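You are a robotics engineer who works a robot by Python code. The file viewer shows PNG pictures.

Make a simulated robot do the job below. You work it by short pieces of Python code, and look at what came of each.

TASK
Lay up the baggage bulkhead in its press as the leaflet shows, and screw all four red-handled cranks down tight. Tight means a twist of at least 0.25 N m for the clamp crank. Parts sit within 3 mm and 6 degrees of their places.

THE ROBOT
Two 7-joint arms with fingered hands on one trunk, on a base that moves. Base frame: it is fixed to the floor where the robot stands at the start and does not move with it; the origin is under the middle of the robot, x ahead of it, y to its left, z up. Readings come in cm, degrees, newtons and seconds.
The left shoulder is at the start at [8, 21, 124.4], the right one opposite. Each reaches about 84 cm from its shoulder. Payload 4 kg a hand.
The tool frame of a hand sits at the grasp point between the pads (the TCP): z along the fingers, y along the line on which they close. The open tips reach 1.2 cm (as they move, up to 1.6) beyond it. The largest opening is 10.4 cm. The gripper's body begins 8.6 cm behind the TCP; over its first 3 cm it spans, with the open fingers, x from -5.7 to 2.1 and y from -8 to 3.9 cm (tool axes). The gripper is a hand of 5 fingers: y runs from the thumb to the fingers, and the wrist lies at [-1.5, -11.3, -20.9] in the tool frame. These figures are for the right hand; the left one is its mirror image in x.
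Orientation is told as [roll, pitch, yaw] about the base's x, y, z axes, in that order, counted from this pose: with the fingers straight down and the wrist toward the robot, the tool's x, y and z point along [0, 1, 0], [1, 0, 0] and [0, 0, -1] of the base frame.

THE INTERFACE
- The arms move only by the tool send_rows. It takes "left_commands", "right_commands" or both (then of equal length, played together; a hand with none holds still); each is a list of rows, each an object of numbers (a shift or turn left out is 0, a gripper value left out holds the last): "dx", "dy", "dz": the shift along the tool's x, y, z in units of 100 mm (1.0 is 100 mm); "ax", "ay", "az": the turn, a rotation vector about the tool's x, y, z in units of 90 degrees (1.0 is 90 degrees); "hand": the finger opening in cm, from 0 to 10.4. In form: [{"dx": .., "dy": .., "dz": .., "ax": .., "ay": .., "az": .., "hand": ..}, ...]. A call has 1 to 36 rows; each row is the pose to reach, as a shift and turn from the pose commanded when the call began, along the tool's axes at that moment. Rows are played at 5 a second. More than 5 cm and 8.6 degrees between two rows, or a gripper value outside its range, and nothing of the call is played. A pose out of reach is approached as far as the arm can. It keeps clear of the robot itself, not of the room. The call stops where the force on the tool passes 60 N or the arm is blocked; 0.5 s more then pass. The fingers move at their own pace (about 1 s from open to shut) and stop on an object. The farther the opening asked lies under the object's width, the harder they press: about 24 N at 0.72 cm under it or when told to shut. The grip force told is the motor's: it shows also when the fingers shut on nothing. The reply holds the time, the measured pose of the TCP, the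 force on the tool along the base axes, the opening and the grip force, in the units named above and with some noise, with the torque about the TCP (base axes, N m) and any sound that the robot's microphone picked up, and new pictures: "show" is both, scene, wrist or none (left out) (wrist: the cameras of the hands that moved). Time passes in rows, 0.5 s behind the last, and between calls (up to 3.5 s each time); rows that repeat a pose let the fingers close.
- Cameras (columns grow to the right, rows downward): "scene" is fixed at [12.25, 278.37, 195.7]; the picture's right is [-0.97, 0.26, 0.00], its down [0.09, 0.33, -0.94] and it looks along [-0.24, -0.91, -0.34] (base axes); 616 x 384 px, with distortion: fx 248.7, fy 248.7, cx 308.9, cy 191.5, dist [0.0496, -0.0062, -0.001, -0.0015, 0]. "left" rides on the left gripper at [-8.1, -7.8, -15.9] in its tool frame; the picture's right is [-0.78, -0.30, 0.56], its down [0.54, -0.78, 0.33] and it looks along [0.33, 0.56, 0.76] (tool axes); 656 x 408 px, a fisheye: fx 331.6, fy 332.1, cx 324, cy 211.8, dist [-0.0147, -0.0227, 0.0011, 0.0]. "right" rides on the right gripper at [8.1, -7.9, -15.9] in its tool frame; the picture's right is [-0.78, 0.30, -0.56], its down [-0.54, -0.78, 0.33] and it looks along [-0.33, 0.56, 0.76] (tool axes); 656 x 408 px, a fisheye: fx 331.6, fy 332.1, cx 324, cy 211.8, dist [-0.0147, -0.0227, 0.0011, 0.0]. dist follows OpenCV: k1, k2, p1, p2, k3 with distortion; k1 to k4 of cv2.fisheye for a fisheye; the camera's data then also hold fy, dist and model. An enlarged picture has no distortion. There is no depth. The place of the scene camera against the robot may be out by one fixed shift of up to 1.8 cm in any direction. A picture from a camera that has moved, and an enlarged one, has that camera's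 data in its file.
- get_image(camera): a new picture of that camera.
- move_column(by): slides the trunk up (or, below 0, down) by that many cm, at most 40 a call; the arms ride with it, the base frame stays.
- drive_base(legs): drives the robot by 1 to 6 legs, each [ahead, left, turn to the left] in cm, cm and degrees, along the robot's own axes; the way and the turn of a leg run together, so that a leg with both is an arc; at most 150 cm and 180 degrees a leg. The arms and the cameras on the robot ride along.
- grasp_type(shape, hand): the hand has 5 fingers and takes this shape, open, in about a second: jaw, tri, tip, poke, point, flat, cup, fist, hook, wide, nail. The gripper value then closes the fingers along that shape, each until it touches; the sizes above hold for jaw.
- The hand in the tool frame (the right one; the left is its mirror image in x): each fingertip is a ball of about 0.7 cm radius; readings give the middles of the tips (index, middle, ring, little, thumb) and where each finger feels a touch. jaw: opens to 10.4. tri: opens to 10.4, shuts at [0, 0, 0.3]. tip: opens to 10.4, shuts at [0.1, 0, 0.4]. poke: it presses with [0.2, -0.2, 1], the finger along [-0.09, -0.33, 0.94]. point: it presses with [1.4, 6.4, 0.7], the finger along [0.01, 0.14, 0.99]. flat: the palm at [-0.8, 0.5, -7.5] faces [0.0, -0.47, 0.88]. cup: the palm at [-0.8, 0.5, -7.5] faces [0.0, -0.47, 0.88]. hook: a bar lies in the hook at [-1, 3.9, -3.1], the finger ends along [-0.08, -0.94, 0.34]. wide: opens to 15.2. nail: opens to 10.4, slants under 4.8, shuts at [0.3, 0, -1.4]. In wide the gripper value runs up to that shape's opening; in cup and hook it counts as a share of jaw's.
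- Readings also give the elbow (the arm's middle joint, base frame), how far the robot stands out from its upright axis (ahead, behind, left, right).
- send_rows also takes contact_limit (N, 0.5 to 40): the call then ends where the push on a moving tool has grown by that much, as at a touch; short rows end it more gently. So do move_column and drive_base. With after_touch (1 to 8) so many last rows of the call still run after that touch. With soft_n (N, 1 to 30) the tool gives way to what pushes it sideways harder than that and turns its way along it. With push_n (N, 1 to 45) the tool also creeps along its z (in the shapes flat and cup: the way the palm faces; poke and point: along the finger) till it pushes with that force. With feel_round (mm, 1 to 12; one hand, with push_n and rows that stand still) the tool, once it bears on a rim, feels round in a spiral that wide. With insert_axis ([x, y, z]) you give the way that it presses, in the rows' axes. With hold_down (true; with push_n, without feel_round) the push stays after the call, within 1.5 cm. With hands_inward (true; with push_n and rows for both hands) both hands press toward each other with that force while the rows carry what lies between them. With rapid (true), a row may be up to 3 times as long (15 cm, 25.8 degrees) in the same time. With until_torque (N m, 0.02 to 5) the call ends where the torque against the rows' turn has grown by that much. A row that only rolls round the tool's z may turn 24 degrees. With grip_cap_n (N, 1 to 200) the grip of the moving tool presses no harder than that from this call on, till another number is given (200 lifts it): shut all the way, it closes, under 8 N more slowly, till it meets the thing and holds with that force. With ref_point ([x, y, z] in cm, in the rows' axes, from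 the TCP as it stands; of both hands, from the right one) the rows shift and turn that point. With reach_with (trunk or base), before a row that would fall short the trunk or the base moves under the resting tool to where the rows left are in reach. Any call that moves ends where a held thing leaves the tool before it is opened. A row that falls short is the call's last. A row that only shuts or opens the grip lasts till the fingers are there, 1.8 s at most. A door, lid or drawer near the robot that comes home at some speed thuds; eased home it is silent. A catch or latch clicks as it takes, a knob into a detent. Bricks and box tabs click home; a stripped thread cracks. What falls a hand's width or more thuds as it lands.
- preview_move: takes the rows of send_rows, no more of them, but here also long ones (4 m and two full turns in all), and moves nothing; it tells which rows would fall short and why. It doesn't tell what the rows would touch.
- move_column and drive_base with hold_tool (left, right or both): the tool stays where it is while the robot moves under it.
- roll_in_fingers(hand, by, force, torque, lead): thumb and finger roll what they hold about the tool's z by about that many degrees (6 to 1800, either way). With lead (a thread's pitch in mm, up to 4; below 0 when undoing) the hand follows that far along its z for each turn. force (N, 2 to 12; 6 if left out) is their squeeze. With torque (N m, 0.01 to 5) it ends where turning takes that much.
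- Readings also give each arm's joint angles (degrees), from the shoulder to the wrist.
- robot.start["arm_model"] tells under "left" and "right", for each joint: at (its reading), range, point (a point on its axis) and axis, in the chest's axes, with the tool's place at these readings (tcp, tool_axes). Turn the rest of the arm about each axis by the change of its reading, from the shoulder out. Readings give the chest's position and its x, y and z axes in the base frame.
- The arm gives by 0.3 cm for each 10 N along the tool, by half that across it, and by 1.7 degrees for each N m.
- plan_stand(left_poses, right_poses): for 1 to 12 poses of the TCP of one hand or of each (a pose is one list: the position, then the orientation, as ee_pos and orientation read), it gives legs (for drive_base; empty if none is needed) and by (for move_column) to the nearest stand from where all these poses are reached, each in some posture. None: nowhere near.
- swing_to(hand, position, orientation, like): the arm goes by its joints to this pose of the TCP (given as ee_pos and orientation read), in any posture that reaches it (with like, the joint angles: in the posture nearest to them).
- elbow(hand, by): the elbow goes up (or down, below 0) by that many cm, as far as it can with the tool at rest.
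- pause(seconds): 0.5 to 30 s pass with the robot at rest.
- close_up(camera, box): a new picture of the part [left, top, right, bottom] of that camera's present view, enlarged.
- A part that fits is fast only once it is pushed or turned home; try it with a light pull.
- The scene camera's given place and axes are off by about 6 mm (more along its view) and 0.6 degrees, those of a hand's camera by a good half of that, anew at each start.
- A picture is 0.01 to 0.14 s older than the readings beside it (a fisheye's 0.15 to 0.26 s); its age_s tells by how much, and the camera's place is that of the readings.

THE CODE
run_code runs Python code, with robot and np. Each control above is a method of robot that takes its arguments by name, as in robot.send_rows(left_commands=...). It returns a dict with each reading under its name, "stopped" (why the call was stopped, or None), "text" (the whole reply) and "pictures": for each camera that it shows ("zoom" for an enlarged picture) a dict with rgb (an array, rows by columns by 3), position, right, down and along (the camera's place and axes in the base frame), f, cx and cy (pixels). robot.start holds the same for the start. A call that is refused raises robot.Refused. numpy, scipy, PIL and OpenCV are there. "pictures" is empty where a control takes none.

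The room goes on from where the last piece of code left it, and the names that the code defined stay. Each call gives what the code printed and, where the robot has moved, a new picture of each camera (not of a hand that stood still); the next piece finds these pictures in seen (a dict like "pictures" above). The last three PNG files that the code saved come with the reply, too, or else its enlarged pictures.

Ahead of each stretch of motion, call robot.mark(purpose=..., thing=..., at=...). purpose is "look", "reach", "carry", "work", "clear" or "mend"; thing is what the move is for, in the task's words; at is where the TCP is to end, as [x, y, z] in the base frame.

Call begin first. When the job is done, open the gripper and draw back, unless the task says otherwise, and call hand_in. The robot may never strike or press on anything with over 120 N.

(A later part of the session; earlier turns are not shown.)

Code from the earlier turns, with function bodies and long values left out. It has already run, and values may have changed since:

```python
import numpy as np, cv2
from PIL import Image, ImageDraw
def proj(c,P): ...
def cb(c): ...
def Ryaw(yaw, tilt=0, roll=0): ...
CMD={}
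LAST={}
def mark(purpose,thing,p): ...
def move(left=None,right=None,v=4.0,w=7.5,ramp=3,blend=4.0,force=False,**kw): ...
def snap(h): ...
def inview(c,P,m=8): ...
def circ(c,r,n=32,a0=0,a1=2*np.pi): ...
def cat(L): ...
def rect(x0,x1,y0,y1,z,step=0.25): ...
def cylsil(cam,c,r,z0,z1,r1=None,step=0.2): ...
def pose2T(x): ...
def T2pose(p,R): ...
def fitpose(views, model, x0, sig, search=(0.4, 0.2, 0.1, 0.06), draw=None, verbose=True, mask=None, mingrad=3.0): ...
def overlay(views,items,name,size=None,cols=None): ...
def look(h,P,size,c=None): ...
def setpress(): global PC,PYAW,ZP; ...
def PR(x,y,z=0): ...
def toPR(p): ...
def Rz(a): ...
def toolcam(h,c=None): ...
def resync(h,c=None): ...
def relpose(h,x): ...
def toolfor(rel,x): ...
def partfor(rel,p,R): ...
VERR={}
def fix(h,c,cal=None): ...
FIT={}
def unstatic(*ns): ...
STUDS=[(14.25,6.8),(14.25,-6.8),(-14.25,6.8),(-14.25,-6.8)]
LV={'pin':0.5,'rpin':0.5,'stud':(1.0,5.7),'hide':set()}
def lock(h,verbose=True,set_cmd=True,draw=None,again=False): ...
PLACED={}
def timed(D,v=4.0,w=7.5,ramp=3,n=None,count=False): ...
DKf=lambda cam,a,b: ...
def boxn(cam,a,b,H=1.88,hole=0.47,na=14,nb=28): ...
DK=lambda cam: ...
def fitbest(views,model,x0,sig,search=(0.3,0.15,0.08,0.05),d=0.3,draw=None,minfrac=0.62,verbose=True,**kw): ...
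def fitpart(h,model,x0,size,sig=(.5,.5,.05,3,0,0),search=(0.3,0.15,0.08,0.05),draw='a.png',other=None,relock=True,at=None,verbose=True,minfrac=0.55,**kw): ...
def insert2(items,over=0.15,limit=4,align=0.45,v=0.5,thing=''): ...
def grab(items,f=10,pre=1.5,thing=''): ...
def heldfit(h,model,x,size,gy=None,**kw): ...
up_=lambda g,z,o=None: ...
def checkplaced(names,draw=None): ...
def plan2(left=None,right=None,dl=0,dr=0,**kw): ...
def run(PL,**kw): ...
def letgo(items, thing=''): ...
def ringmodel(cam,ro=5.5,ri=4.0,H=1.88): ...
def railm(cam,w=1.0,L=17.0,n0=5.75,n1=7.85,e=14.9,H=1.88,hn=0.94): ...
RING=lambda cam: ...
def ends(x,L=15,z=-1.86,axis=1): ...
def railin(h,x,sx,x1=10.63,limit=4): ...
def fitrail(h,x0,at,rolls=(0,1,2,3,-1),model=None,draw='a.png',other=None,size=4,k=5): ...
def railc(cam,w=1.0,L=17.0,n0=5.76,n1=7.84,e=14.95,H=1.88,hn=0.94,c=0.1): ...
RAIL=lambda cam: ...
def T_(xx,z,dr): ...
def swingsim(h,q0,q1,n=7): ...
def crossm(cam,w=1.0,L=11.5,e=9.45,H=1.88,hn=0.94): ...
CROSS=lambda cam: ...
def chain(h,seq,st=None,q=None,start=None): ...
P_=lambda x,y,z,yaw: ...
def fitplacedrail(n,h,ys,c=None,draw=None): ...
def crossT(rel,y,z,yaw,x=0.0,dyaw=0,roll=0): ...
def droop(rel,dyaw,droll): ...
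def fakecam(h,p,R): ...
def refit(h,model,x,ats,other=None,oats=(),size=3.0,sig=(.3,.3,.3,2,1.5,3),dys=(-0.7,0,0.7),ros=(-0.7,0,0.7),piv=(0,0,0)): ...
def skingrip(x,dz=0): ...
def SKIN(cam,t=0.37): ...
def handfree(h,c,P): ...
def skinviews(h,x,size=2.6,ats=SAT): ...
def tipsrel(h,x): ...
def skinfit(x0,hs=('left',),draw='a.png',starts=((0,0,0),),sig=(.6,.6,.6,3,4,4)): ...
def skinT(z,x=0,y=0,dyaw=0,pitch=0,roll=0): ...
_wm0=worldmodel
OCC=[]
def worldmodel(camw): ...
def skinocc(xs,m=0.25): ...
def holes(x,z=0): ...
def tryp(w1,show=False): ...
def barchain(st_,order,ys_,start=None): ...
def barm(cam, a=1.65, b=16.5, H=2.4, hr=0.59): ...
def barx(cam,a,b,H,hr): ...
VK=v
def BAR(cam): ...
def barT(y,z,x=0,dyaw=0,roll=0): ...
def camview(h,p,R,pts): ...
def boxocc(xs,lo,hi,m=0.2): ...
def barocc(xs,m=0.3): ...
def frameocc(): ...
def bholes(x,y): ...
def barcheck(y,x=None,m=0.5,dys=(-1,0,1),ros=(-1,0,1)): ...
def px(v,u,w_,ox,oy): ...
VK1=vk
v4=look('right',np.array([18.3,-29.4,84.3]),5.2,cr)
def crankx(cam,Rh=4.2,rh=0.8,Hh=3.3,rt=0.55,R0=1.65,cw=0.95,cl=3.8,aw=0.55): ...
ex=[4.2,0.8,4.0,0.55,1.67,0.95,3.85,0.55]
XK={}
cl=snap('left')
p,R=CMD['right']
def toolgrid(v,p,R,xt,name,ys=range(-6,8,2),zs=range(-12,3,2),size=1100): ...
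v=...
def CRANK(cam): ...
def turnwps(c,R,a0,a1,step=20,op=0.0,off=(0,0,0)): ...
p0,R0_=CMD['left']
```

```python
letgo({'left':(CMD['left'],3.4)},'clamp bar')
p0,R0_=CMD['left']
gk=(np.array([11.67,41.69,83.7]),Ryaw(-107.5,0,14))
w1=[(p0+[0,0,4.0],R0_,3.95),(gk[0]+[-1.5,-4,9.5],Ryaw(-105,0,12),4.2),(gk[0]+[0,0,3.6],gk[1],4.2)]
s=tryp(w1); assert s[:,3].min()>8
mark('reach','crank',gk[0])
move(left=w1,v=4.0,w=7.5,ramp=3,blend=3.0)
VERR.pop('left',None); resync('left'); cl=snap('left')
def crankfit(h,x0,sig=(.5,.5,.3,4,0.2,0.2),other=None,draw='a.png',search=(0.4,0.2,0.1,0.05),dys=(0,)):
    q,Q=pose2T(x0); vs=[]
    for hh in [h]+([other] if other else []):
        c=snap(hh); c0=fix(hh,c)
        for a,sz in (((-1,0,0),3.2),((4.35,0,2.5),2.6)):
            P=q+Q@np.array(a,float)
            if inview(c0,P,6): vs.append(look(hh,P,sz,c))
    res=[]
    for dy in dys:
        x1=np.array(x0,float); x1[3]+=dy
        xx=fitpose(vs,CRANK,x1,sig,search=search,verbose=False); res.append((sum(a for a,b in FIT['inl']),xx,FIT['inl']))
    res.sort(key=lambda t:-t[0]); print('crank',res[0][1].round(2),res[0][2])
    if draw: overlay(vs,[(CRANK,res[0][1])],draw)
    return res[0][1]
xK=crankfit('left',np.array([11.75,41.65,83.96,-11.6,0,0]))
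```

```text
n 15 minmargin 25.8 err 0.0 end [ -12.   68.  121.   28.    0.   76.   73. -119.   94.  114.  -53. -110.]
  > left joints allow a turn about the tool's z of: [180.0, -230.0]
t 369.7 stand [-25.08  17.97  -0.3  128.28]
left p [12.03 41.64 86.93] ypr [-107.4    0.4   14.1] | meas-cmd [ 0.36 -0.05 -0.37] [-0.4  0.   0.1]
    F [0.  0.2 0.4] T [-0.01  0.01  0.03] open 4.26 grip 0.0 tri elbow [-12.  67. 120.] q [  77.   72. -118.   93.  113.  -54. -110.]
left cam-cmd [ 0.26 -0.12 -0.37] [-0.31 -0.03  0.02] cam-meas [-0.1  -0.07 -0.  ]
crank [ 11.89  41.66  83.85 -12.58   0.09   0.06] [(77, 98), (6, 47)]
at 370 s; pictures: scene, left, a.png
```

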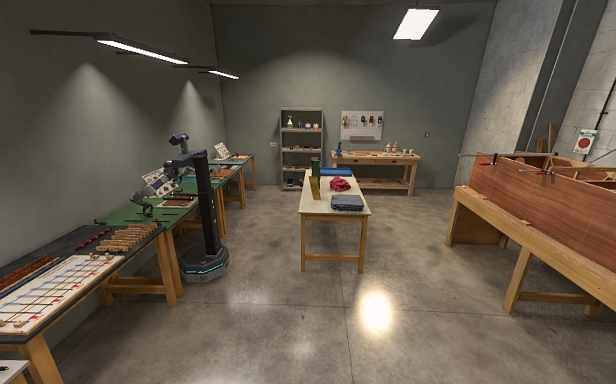

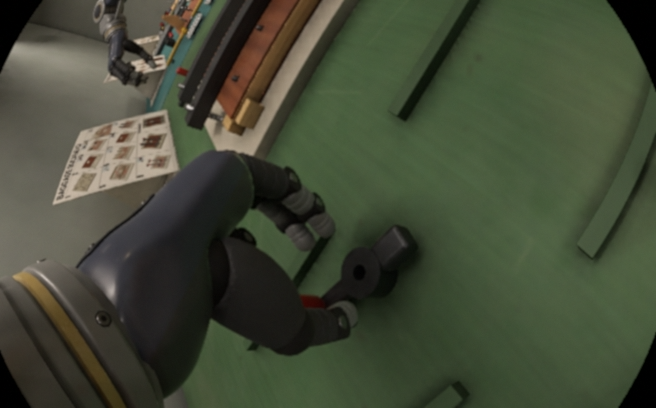

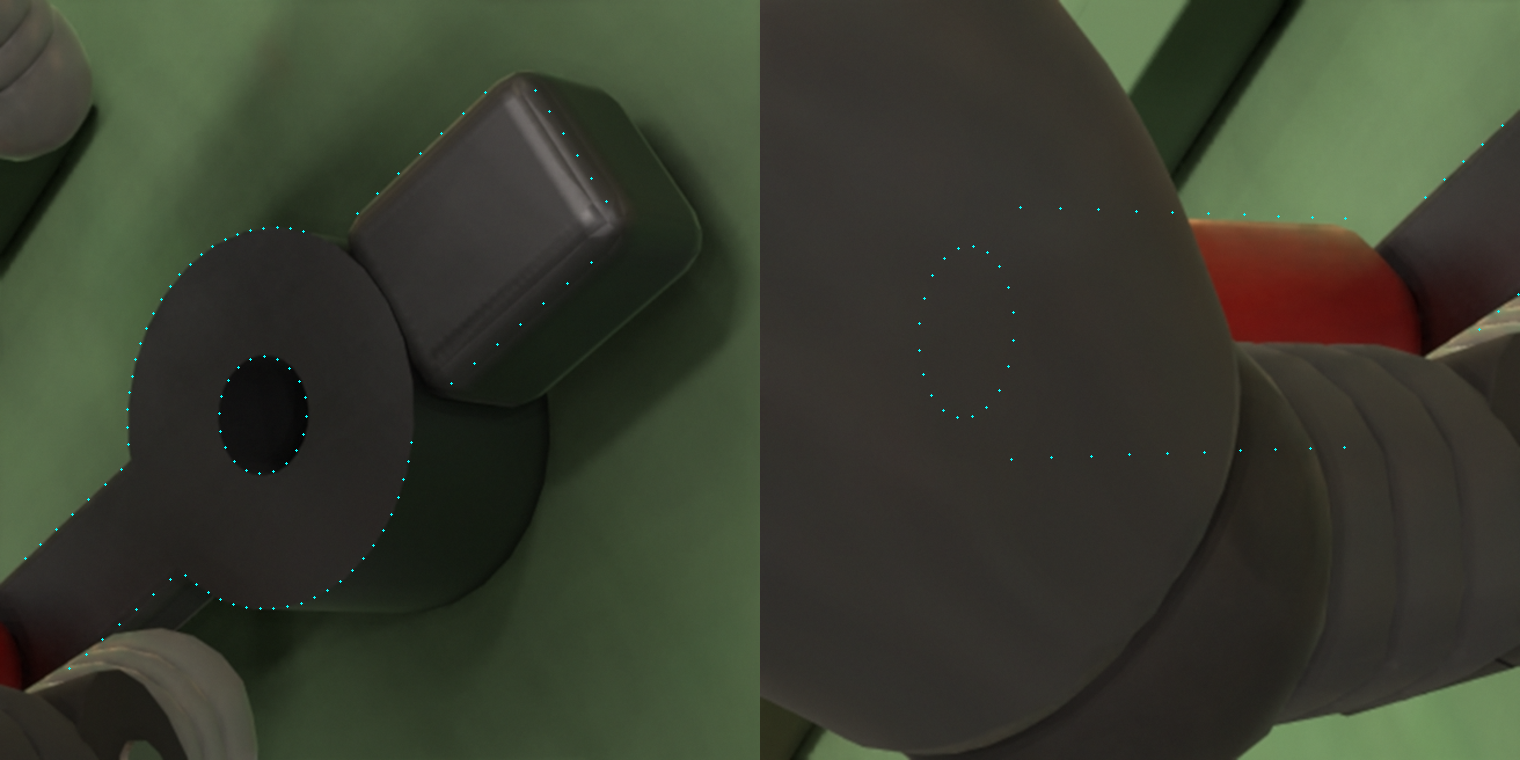

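```python
def CRANK(cam):
    P,T=crankx(cam,4.37,0.89,4.0,0.6,1.69,0.92,3.88,0.6); a=np.arctan2(cam[1],cam[0])
    L=[(P,T)]
    if np.hypot(cam[0],cam[1])>0.3*cam[2]: L.append(circ([0,0,-2.0],1.69,14,a-1.2,a+1.3))
    return cat(L)
xK=crankfit('left',np.r_[xK[:2],83.9,xK[3],0,0],sig=(.3,.3,.12,2,0,0),draw=None,search=(0.15,0.08,0.05))
def crankgrip(x,R,depth=0.6): return (np.array(x[:3])-[0,0,depth]-R@np.array([0,-0.05,0.33]),R)
g=crankgrip(xK,Ryaw(xK[3]-95,0,14)); print(g[0])
unstatic('K2')
grab({'left':g},f=14,thing='crank')
VERR.pop('left',None); resync('left')
xK=crankfit('left',xK,sig=(.3,.3,.2,3,1,1),search=(0.3,0.15,0.08,0.05)); relK=relpose('left',xK); print(relK[0],tipsrel('left',xK))
```

```text
crank [ 11.9   41.65  83.84 -12.52   0.     0.  ] [(89, 112), (6, 47)]
[11.80387467 41.6260312  83.56171846]
  > left joints allow a turn about the tool's z of: [180.0, -110.0]
t 371.4 stand [-25.08  17.97  -0.3  128.28]
left p [11.81 41.66 83.54] ypr [-107.8   -0.    14.2] | meas-cmd [ 0.01  0.03 -0.02] [-0.1 -0.2 -0.3]
    F [-1.1 -0.3 -0.2] T [-0.02 -0.02  0.  ] open 4.26 grip 0.1 tri elbow [-12.  67. 118.] q [  76.   67. -120.   88.  111.  -53. -113.]
  > left_mean force: [-0.05, -0.32, 0.27]
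  > left_touch: [[-0.72, 1.27, 0.42], [0.59, 1.24, 0.31], -, -, [-0.22, -1.91, 0.18]]
  > right_mean force: [-0.03, -0.01, 0.08]
  > left joints allow a turn about the tool's z of: [180.0, -110.0]
t 372.7 stand [-25.08  17.97  -0.3  128.28]
left p [11.8  41.63 83.59] ypr [-107.8   -0.    14.3] | meas-cmd [-0.01  0.    0.03] [-0.1 -0.3 -0.3]
    F [ 0.1 -0.3 -0.4] T [-0.01  0.01 -0.01] open 2.81 grip 12.2 tri elbow [-12.  67. 118.] q [  76.   67. -120.   88.  111.  -53. -113.]
    tips [[-0.91, 1.72, 0.4], [1.01, 1.85, 0.41], [2.5, -0.69, -5.57], [3.58, -0.79, -6.18], [-0.06, -2.59, 0.29]]
left cam-cmd [-0.02 -0.13  0.19] [-0.09 -0.13 -0.21] cam-meas [-0.02 -0.14  0.16]
crank [ 11.95  41.74  84.   -13.53   0.84  -0.43] [(74, 112), (1, 47)]
[-0.10259018 -0.28158133 -0.25894283] [[-1.   -1.94 -0.89]
 [ 0.84 -2.2  -0.41]
 [ 0.1   2.3  -0.53]]
at 373 s; pictures: scene, left, a.png
```

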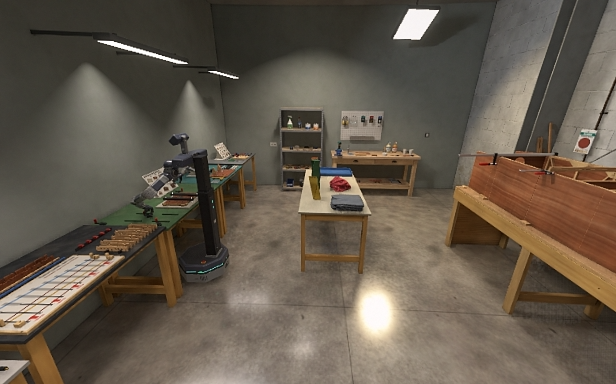

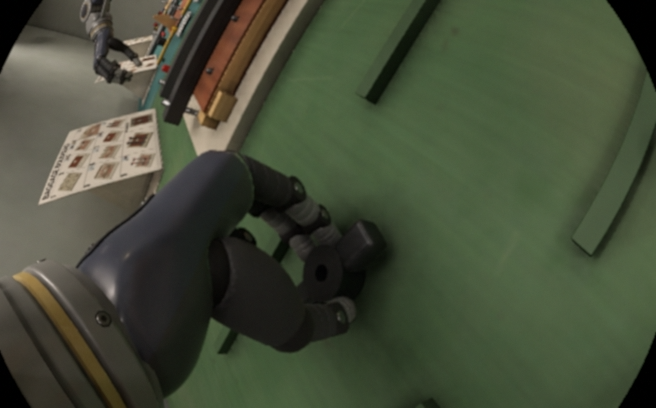

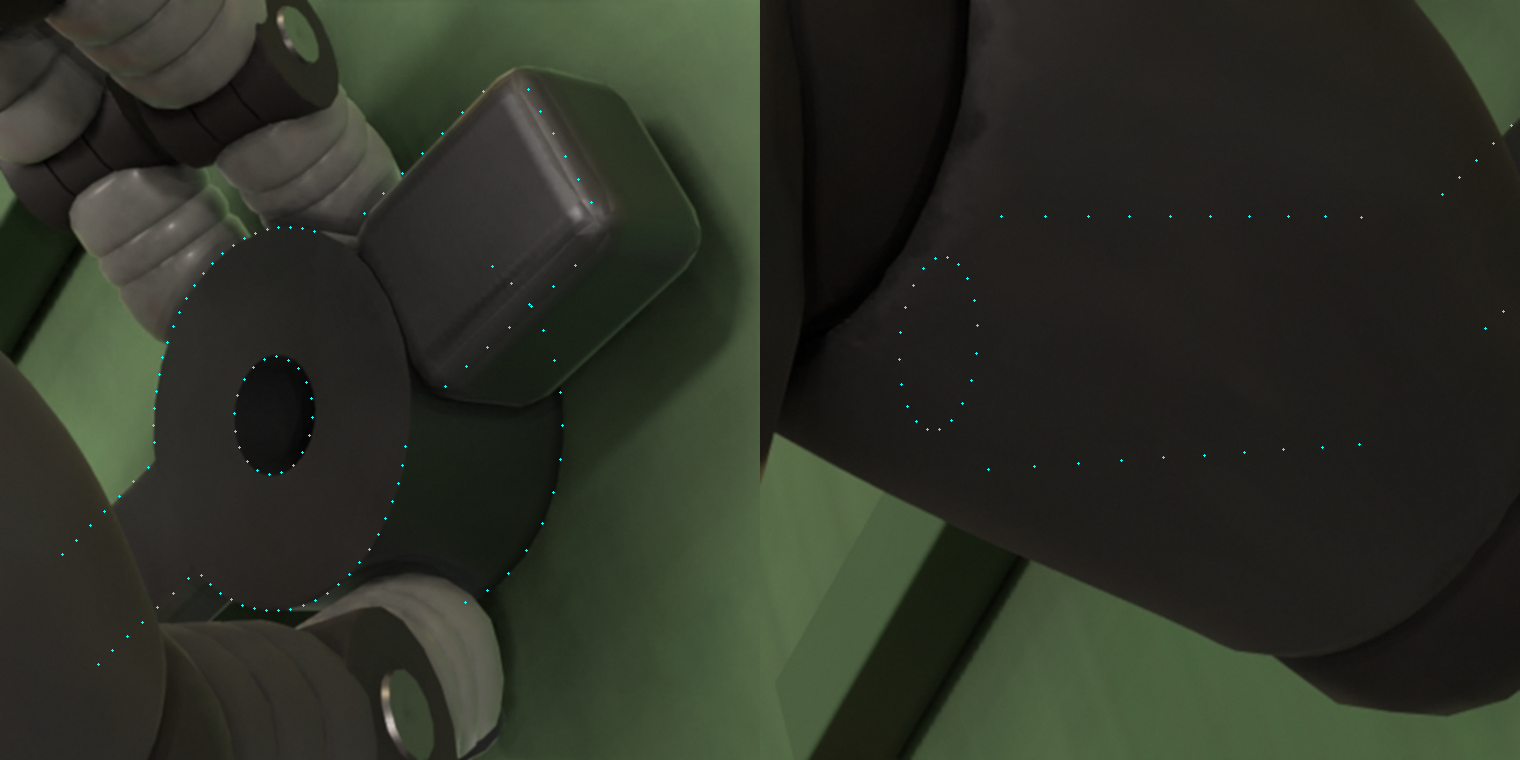

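```python
xK[4:6]=0; relK=relpose('left',xK); print(relK[0])
def crankT(rel,st,ztop,dirn,dx=0,dy=0,op=0.0):
    p,R=toolfor(rel,np.r_[PR(st[0]+dx,st[1]+dy,ztop),dirn,0,0]); return (p,R,op)
FLs,FRs,NLs,NRs=STUDS
for d0 in (85,75,65):
    w=[up_(CMD['left'],8.5,0.0),crankT(relK,FLs,11.5,d0),crankT(relK,FLs,10.5,d0)]
    chain('left',[('carry',w),('down',[crankT(relK,FLs,7.8,d0)]),('turn',[crankT(relK,FLs,7.8,d) for d in np.linspace(d0,d0-160,9)[1:]])])
```

```text
[-0.10632964 -0.28350596 -0.25530874]
    carry minmargin 10.0 err 0.0 min elbow z 106.0 [   4.   34.  108.   11.    0.  -19.   48.  -69.   84.    5. -104.   67.]
    down minmargin 13.0 err 0.0 min elbow z 107.0 [   3.   34.  107.   15.    0.  -18.   45.  -71.   81.    3. -100.   69.]
    turn minmargin 16.0 err 0.0 min elbow z 106.0 [  11.   39.  117.   31.    0.   -5.   67.  -86.   53.  109.  -84. -121.]
    carry minmargin 16.0 err 0.0 min elbow z 107.0 [  5.  36. 108.  17.   0. -13.  48. -74.  88.   7. -98.  61.]
    down minmargin 18.0 err 0.0 min elbow z 107.0 [  4.  36. 107.  20.   0. -13.  46. -76.  86.   5. -95.  62.]
    turn minmargin 22.0 err 0.0 min elbow z 107.0 [  11.   36.  118.   26.    0.  -10.   69.  -87.   46.  111.  -89. -131.]
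    carry minmargin 22.0 err 0.0 min elbow z 108.0 [  6.  38. 109.  23.   0.  -8.  49. -80.  92.  11. -92.  55.]
    down minmargin 25.0 err 0.0 min elbow z 108.0 [  5.  38. 108.  27.   0.  -7.  47. -82.  89.   8. -88.  56.]
    turn minmargin 21.0 err 0.0 min elbow z 108.0 [  11.   34.  119.   21.    0.  -15.   71.  -89.   40.  113.  -94. -141.]
at 373 s; pictures: none, as the robot has not moved
```

```python
d0=75
w=[up_(CMD['left'],8.5,0.0),crankT(relK,FLs,11.6,d0),crankT(relK,FLs,10.5,d0)]
mark('carry','crank',crankT(relK,FLs,7.8,d0)[0])
move(left=w,v=4,w=7.5,ramp=3,blend=3)
VERR.pop('left',None); resync('left')
_wm1=_wm0
def _wm0(camw):
    P,T=_wm1(camw); L=[(P,T)]
    for p in STUDS:
        if p not in LV['hide']: L.append(circ(PR(p[0],p[1],6.05),0.395,20))
    return cat(L)
def crankocc(x,m=0.2):
    fs=[boxocc(x,(-1.7,-1.7,-2),(1.7,1.7,0),m),boxocc(x,(-3.9,-1,-1.6),(5.2,1,0),m),boxocc(x,(3.45,-.9,0),(5.25,.9,4),m)]
    return lambda cam,P: fs[0](cam,P)|fs[1](cam,P)|fs[2](cam,P)
def handocc(h,hc):
    p,R=CMD[h]; xh=T2pose(p,R); s=1 if h=='left' else -1
    f1=boxocc(xh,(-2.2,-4.5,-5),(2.2,5,1.2),0); f2=boxocc(xh,(min(-2.6*s,5.8*s),-9,-20),(max(-2.6*s,5.8*s),5,-2.5),0)
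    return lambda cam,P: (f1(cam,P)|f2(cam,P)) if np.linalg.norm(cam-p)>20.5 else np.zeros(len(P),bool)
CR={}
def setocc(held=()):
    OCC[:]=[skinocc(PLACED['A'],0.1),barocc(PLACED['Ba'],-0.0),barocc(PLACED['Bb'],-0.0)]+[crankocc(x_,0.25) for x_ in list(CR.values())+list(held)]+[handocc('left',0),handocc('right',0)]
xp=partfor(relK,*CMD['left']); setocc([xp])
lock('left',again=True,draw='b.png'); lock('right',again=True,draw='c.png')
xK=crankfit('left',partfor(relK,*CMD['left']),sig=(.3,.3,.2,3,2,2),other='right',search=(0.3,0.15,0.08,0.05))
def hubrep(x,st):
    q,Q=pose2T(x); b=toPR(q+Q@[0,0,-2.0]); print('hub bottom - stud',(b-[st[0],st[1],0]).round(2),'axis tilt xy',np.degrees(Q[:2,2]).round(1),'dir',round(x[3],1))
hubrep(xK,FLs)
```

```text
> left_touch: [[-0.8, 1.28, 0.41], [0.72, 1.23, 0.27], -, -, [-0.22, -1.74, 0.15]]
  > left joints allow a turn about the tool's z of: [180.0, -30.0]
t 376.9 stand [-25.08  17.97  -0.3  128.33]
left p [14.45  6.57 93.87] ypr [-19.4  -0.1  14.5] | meas-cmd [ 0.06  0.36 -0.13] [ 0.4  0.  -0.2]
    F [-0.3 -0.2 -1.3] T [-0.04 -0.01  0.06] open 2.51 grip 14.5 tri elbow [  5.  36. 108.] q [-13.  48. -75.  89.   6. -99.  60.]
left cam-cmd [ 0.06  0.15 -0.24] [ 0.33  0.08 -0.03] cam-meas [ 0.   -0.21 -0.11]
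lock left [(25, 30), (7, 24), (4, 16), (21, 21), (6, 12), (7, 12)] err [ 0.04  0.03  0.08 -0.03  0.05 -0.09]
   actual-cmd [-0.06  0.02  0.07] [ 0.02  0.03 -0.08]
lock right [(51, 51), (43, 77), (7, 24), (13, 28), (16, 16), (12, 12)] err [ 0.01 -0.05 -0.01 -0.04 -0.07  0.03]
   actual-cmd [-0.06  0.06 -0.13] [ 0.05  0.04 -0.03]
crank [14.2   6.46 94.04 77.58  1.11  1.45] [(74, 114), (0, 42)]
hub bottom - stud [-0.01  0.05  8.29] axis tilt xy [1.7 0.8] dir 77.6
at 377 s; pictures: scene, left, b.png, c.png, a.png
```

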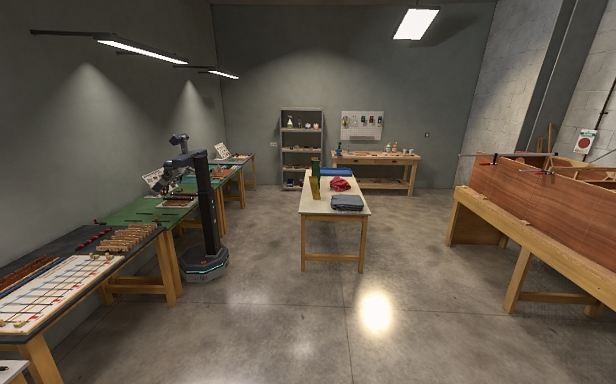

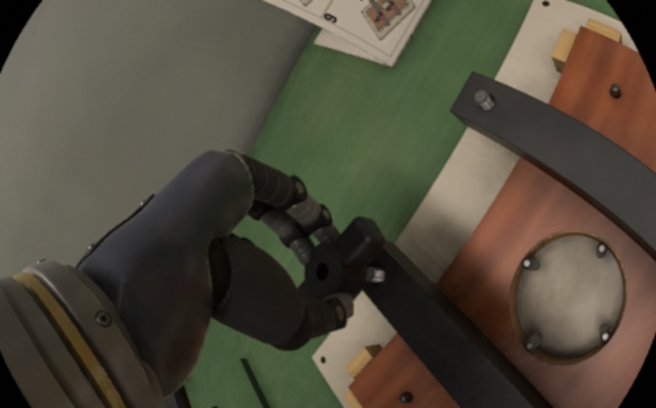

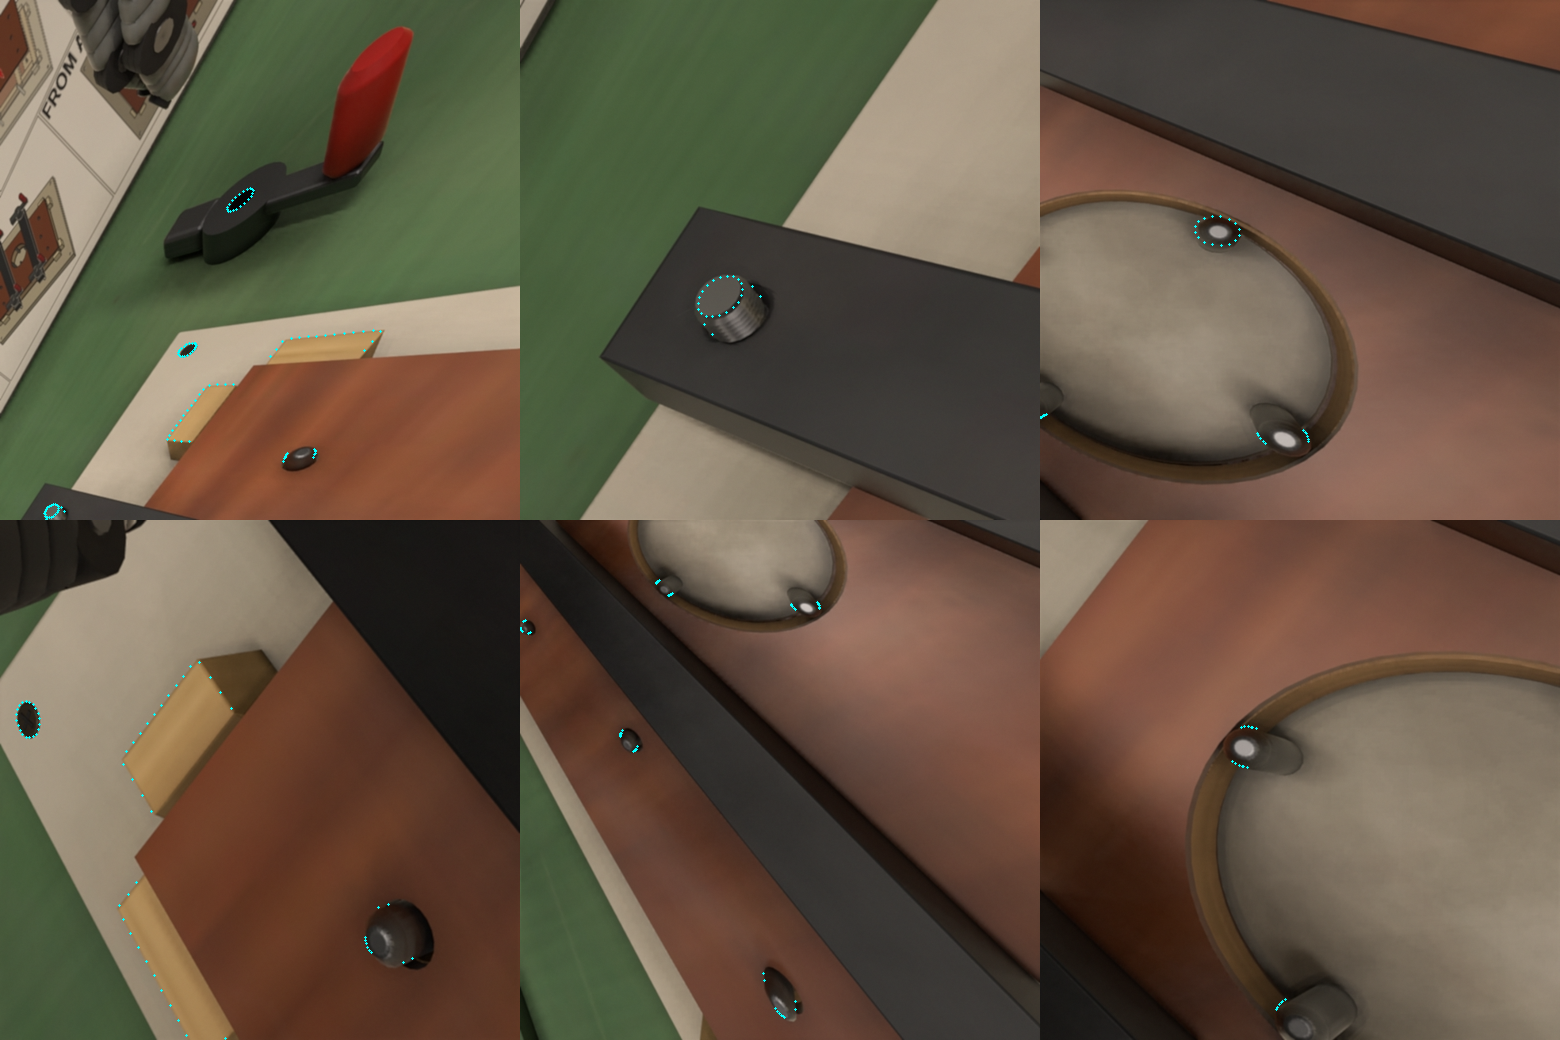

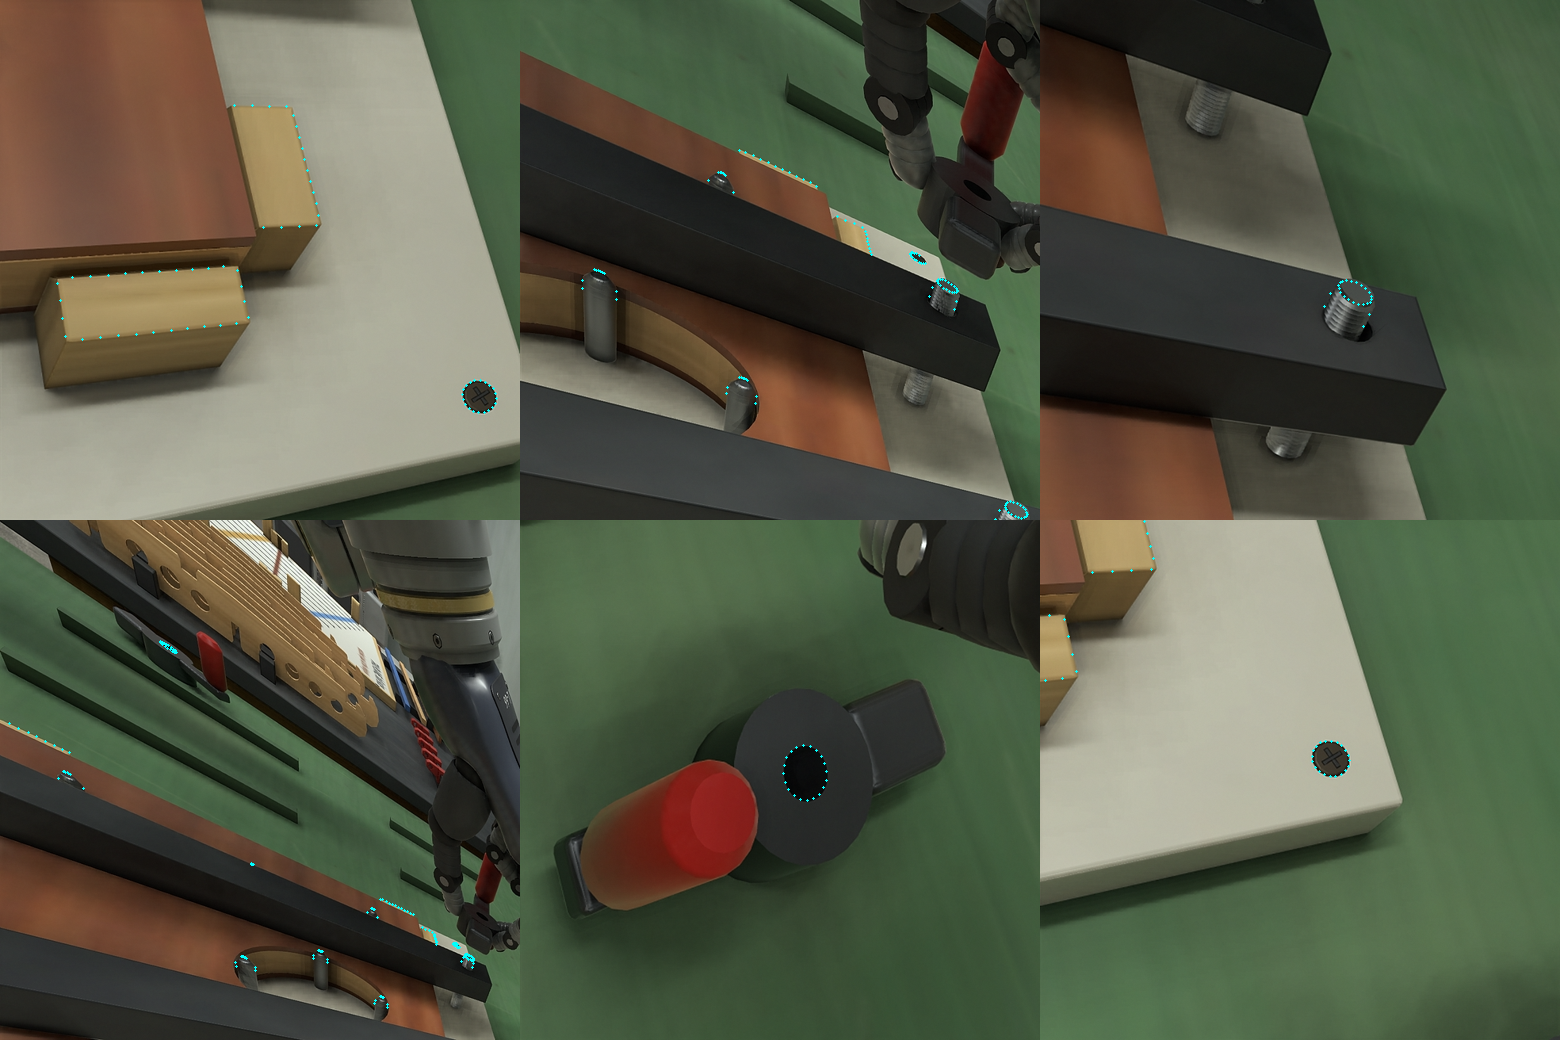

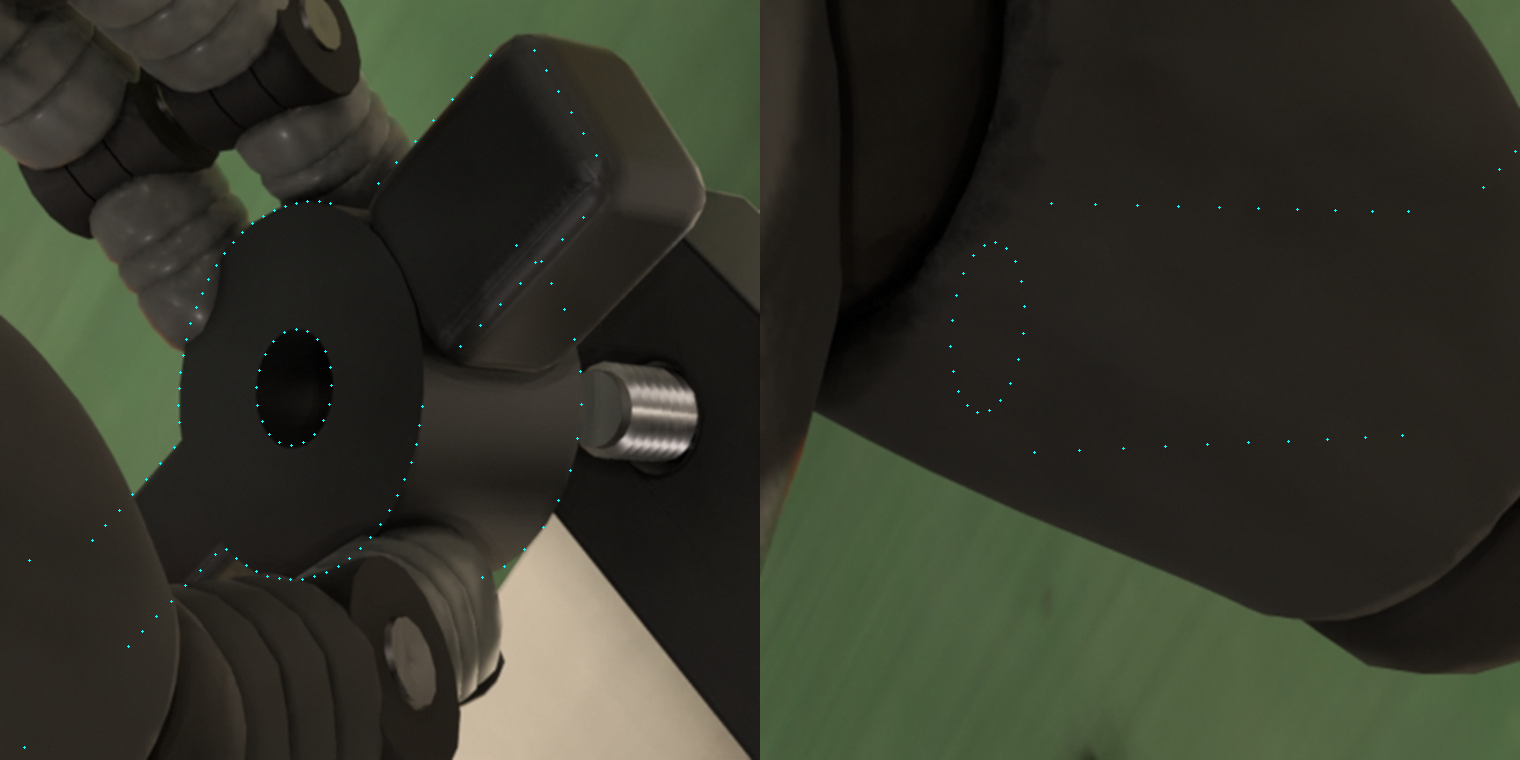

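```python
def edgelook(h,P,size,c=None):
    c=c or snap(h); c0=fix(h,c); uv=proj(c0,np.array(P)); H,W=c['rgb'].shape[:2]; half=max(20,size*331/np.linalg.norm(np.array(P)-c0['position']))
    u=np.clip(uv[0],half,W-half); v=np.clip(uv[1],half,H-half)
    return fix(h,cb(robot.close_up(camera=h,box=[int(u-half),int(v-half),int(u+half),int(v+half)])['pictures']['zoom']))
def STUDM(cam): return cat([circ([0,0,0],0.395,20),cylsil(cam,(0,0),0.495,-0.9,-0.2,step=0.1)[0]])
cl=snap('left'); cr=snap('right'); q,Q=pose2T(xK)
vL=look('left',q+Q@[-0.6,0,-1.2],3.0,cl); vR=edgelook('right',q,7,cr)
x=fitpose([vL,vR],CRANK,xK,(.3,.3,.3,3,3,3),search=(0.3,0.15,0.08,0.05)); hubrep(x,FLs)
xsL=fitpose([vL],STUDM,np.r_[PR(*FLs,6.05),0,0,0],(.2,.2,0,0,0,0),search=(0.15,0.08,0.05)); xsR=fitpose([vR],STUDM,np.r_[PR(*FLs,6.05),0,0,0],(.2,.2,0,0,0,0),search=(0.15,0.08,0.05))
print(toPR(xsL[:3]),toPR(xsR[:3]))
overlay([vL,vR],[(CRANK,x),(STUDM,np.r_[PR(*FLs,6.05),0,0,0])],'a.png')
```

```text
fit [14.17, 6.46, 94.05, 76.89, 1.91, 0.87] inliers [(68, 107), (70, 117)]
hub bottom - stud [-0.02  0.01  8.3 ] axis tilt xy [1.3 1.7] dir 76.9
fit [14.13, 6.35, 89.8, 0.0, 0.0, 0.0] inliers [(23, 32)]
fit [14.22, 6.52, 89.8, 0.0, 0.0, 0.0] inliers [(31, 32)]
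[14.22721905  6.76795089  6.05      ] [14.31750731  6.93825353  6.05      ]
at 377 s; pictures: a.png
```

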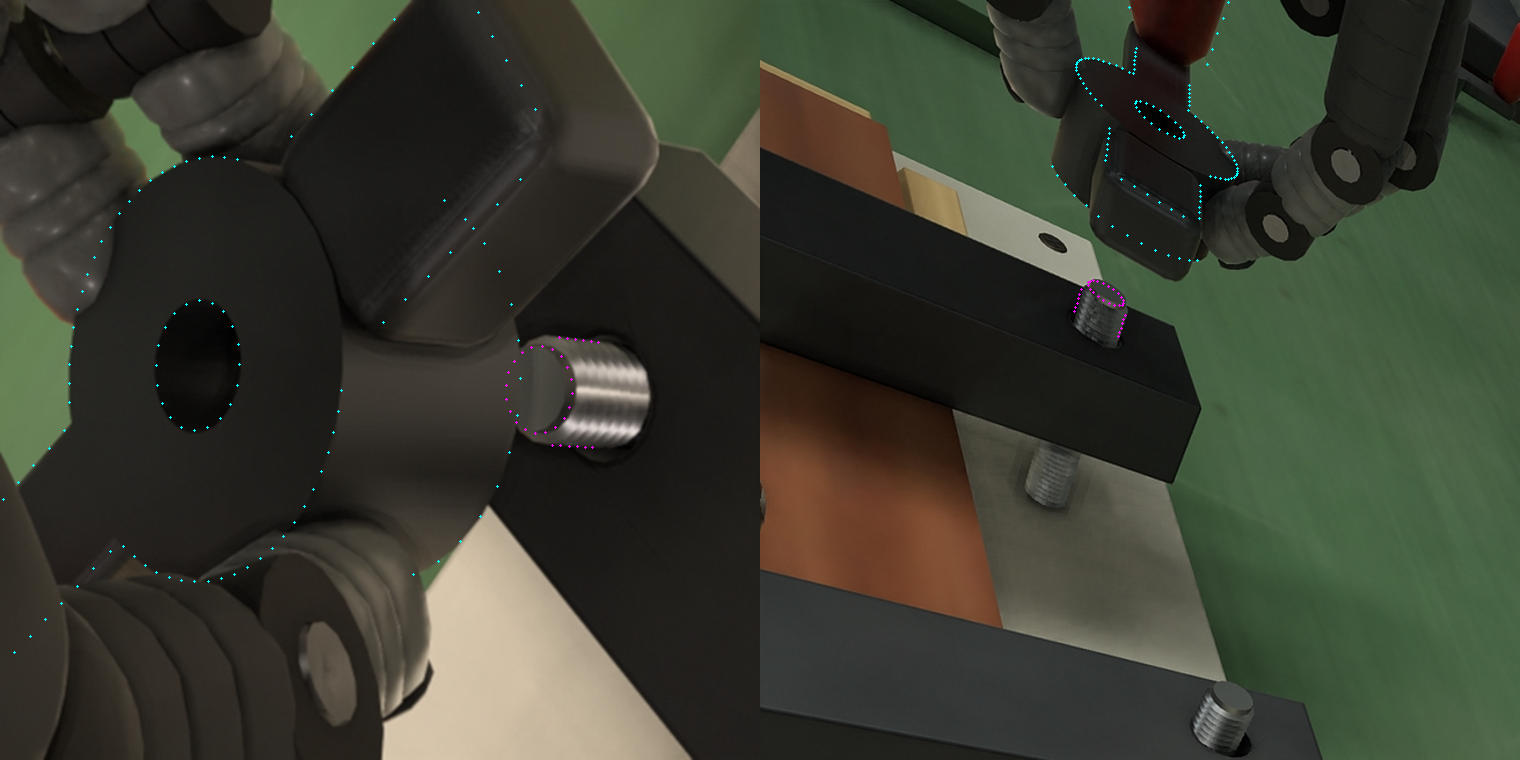

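```python
xK=x; relK=relpose('left',xK); d0=76.9
r=move(left=[crankT(relK,FLs,8.6,d0,dx=-0.01,dy=-0.02),crankT(relK,FLs,7.2,d0,dx=-0.01,dy=-0.02)],v=0.3,w=1,ramp=1,blend=0.1,contact_limit=3)
def crankcheck(h,rel,st,other=None,x0=None,sig=(.3,.3,.3,3,3,3),draw='a.png',dys=(0,),relock=True):
    VERR.pop(h,None); resync(h) if False else None
    xp=partfor(rel,*toolcam(h)) if x0 is None else x0; setocc([xp])
    if relock: lock(h,again=True)
    xp=partfor(rel,*CMD[h]) if x0 is None else x0; q,Q=pose2T(xp)
    vs=[look(h,q+Q@[-0.6,0,-1.0],3.2)]
    if other: lock(other,verbose=False); vs.append(edgelook(other,q+[0,0,0.5],6))
    res=[]
    for dy in dys:
        x1=np.array(xp,float); x1[3]+=dy
        xx=fitpose(vs,CRANK,x1,sig,search=(0.3,0.15,0.08,0.05),verbose=False); res.append((sum(a for a,b in FIT['inl']),xx,FIT['inl']))
    res.sort(key=lambda t:-t[0]); x=res[0][1]; print('crank',x.round(2),res[0][2]); hubrep(x,st)
    overlay(vs,[(CRANK,x)],draw); return x
xK=crankcheck('left',relK,FLs,'right')
```

```text
STOPPED: stopped in row 12 (left hand): the force on the tool changed by as much as was asked; the commanded pose now lies on the row's line, as far along as the tool got
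  > left_touch: [[-0.81, 1.28, 0.37], [0.67, 1.24, 0.28], -, -, [-0.15, -1.79, 0.18]]
  > left joints allow a turn about the tool's z of: [170.0, -40.0]
  > stopped in row 12 (left hand): the force on the tool changed by as much as was asked; the commanded pose now lies on the row's line, as far along as the tool got
t 379.8 stand [-25.08  17.97  -0.3  128.32]
left p [14.56  6.49 91.23] ypr [-19.3   0.6  15.8] | meas-cmd [0. 0. 0.] [0. 0. 0.]
    F [ 0.   0.2 -1.8] T [0.02 0.04 0.03] open 2.51 grip 14.3 tri elbow [  4.  36. 107.] q [-13.  45. -77.  86.   3. -96.  62.]
lock left [(10, 24), (5, 16), (2, 12), (4, 12), (4, 12), (13, 15)] err [0.37 0.1  0.33 0.19 0.04 0.28]
   actual-cmd [ 0.16 -0.33 -0.3 ] [ 0.13  0.03 -0.49]
crank [14.55  6.25 91.09 77.92 -0.74  0.49] [(70, 110), (20, 141)]
hub bottom - stud [ 0.39 -0.1   5.34] axis tilt xy [ 0.3 -0.8] dir 77.9
at 380 s; pictures: scene, left, a.png
```

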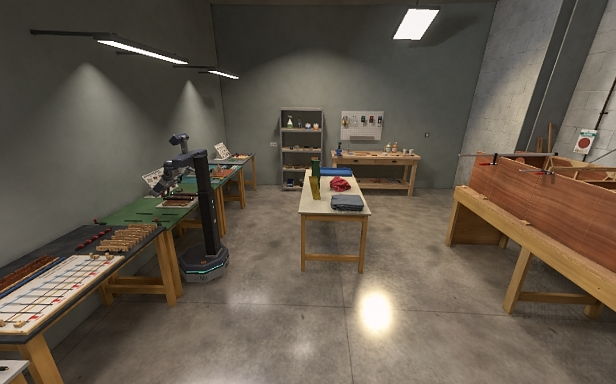

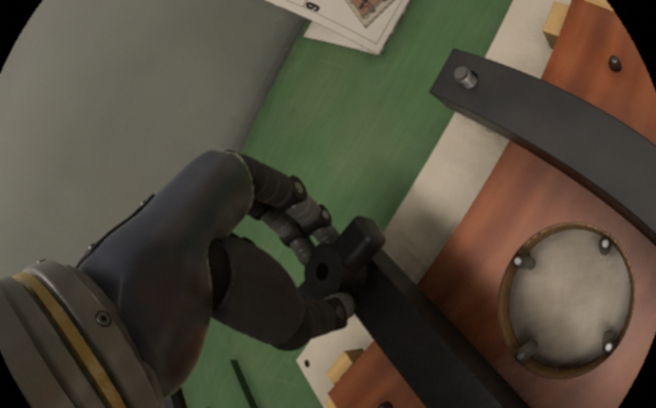

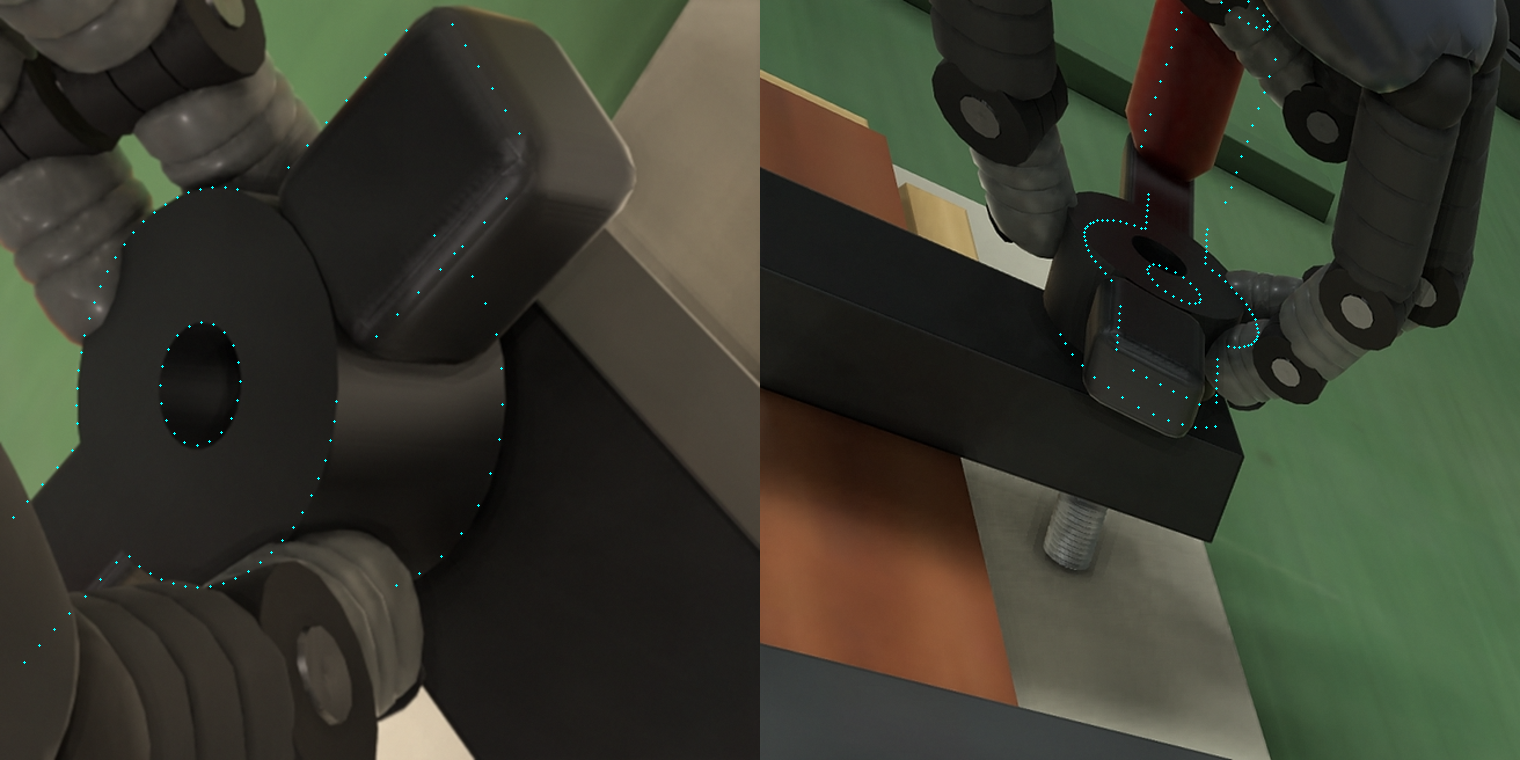

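```python
VERR.pop('left',None); resync('left'); xp=partfor(relK,*CMD['left']); setocc([xp])
cr=lock('right',verbose=True,again=True)
# fit the big edges with the well-fixed right camera
def PLATE(cam,a=17.9,b=21.5): 
    P,T=rect(-17.9,17.9,-21.5,21.5,0,0.6); return P*[a/17.9,b/21.5,1],T
def vis(c,P):
    ok=np.ones(len(P),bool)
    for f_ in OCC: ok&=~f_(c['position'],P)
    return ok
vsr=[look('right',PR(*a),4,cr) for a in [(16,-19,0),(8,-21,0),(17,-10,0),(0,-21,0)]]
xpl=fitpose(vsr,PLATE,np.r_[PR(0,0,0),PYAW,0,0,17.9,21.5],[0,0,0,0,0,0,.3,.3],search=(0.3,0.15,0.06),mask=vis,draw='b.png')
vsr=[edgelook('right',PR(*a),4,cr) for a in [(14,-7,4),(5,-7,4),(14,7,4),(5,7,4)]]
oc=OCC[:]; OCC[:]=oc[3:]
for k in('Ba','Bb'):
    OCC[:]=oc[3:]+([oc[1]] if k=='Bb' else [])
    xx=fitpose(vsr,BAR,np.r_[PLACED[k][:2],ZP+5.08,PLACED[k][3],0,0],(.1,.1,0.03,.3,0,0),search=(0.2,0.1,0.05),mask=vis); print(k,toPR(xx[:3]).round(2),xx[3]-PYAW)
OCC[:]=oc
v=edgelook('right',xp[:3]+[0,0,0.5],6,cr); x=fitpose([v],CRANK,np.r_[PR(*FLs,7.7),77,0,0],(.05,.05,.3,3,2,2),search=(0.3,0.15,0.08,0.05),draw='a.png'); hubrep(x,FLs); hubrep(xp,FLs)
```

```text
left cam-cmd [-0.16  0.06  0.33] [-0.01 -0.02  0.5 ] cam-meas [-0.01 -0.27  0.03]
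lock right [(50, 50), (29, 46), (6, 24), (16, 16), (16, 16), (9, 10)] err [ 0.14  0.13  0.06 -0.11  0.04  0.01]
   actual-cmd [-0.01 -0.   -0.  ] [ 0.02 -0.06 -0.04]
fit [-0.12, -0.37, 83.75, -0.17, 0.0, 0.0, 17.92, 21.43] inliers [(23, 23), (15, 15), (15, 15), (32, 40)]
fit [-0.03, -7.25, 88.86, -90.32, 0.0, 0.0] inliers [(58, 81), (32, 47), (4, 4)]
Ba [ 0.11 -6.87  5.11] -90.14467180059634
fit [-0.1, 6.38, 88.88, -89.95, 0.0, 0.0] inliers [(32, 32), (20, 25), (49, 52)]
Bb [0.   6.75 5.13] -89.7787322847195
fit [14.18, 6.37, 91.48, 78.36, 0.73, -0.19] inliers [(72, 129)]
hub bottom - stud [ 0.03 -0.04  5.73] axis tilt xy [-0.   0.8] dir 78.4
hub bottom - stud [ 0.18 -0.11  5.72] axis tilt xy [0.1 0.5] dir 76.9
at 380 s; pictures: b.png, a.png
```

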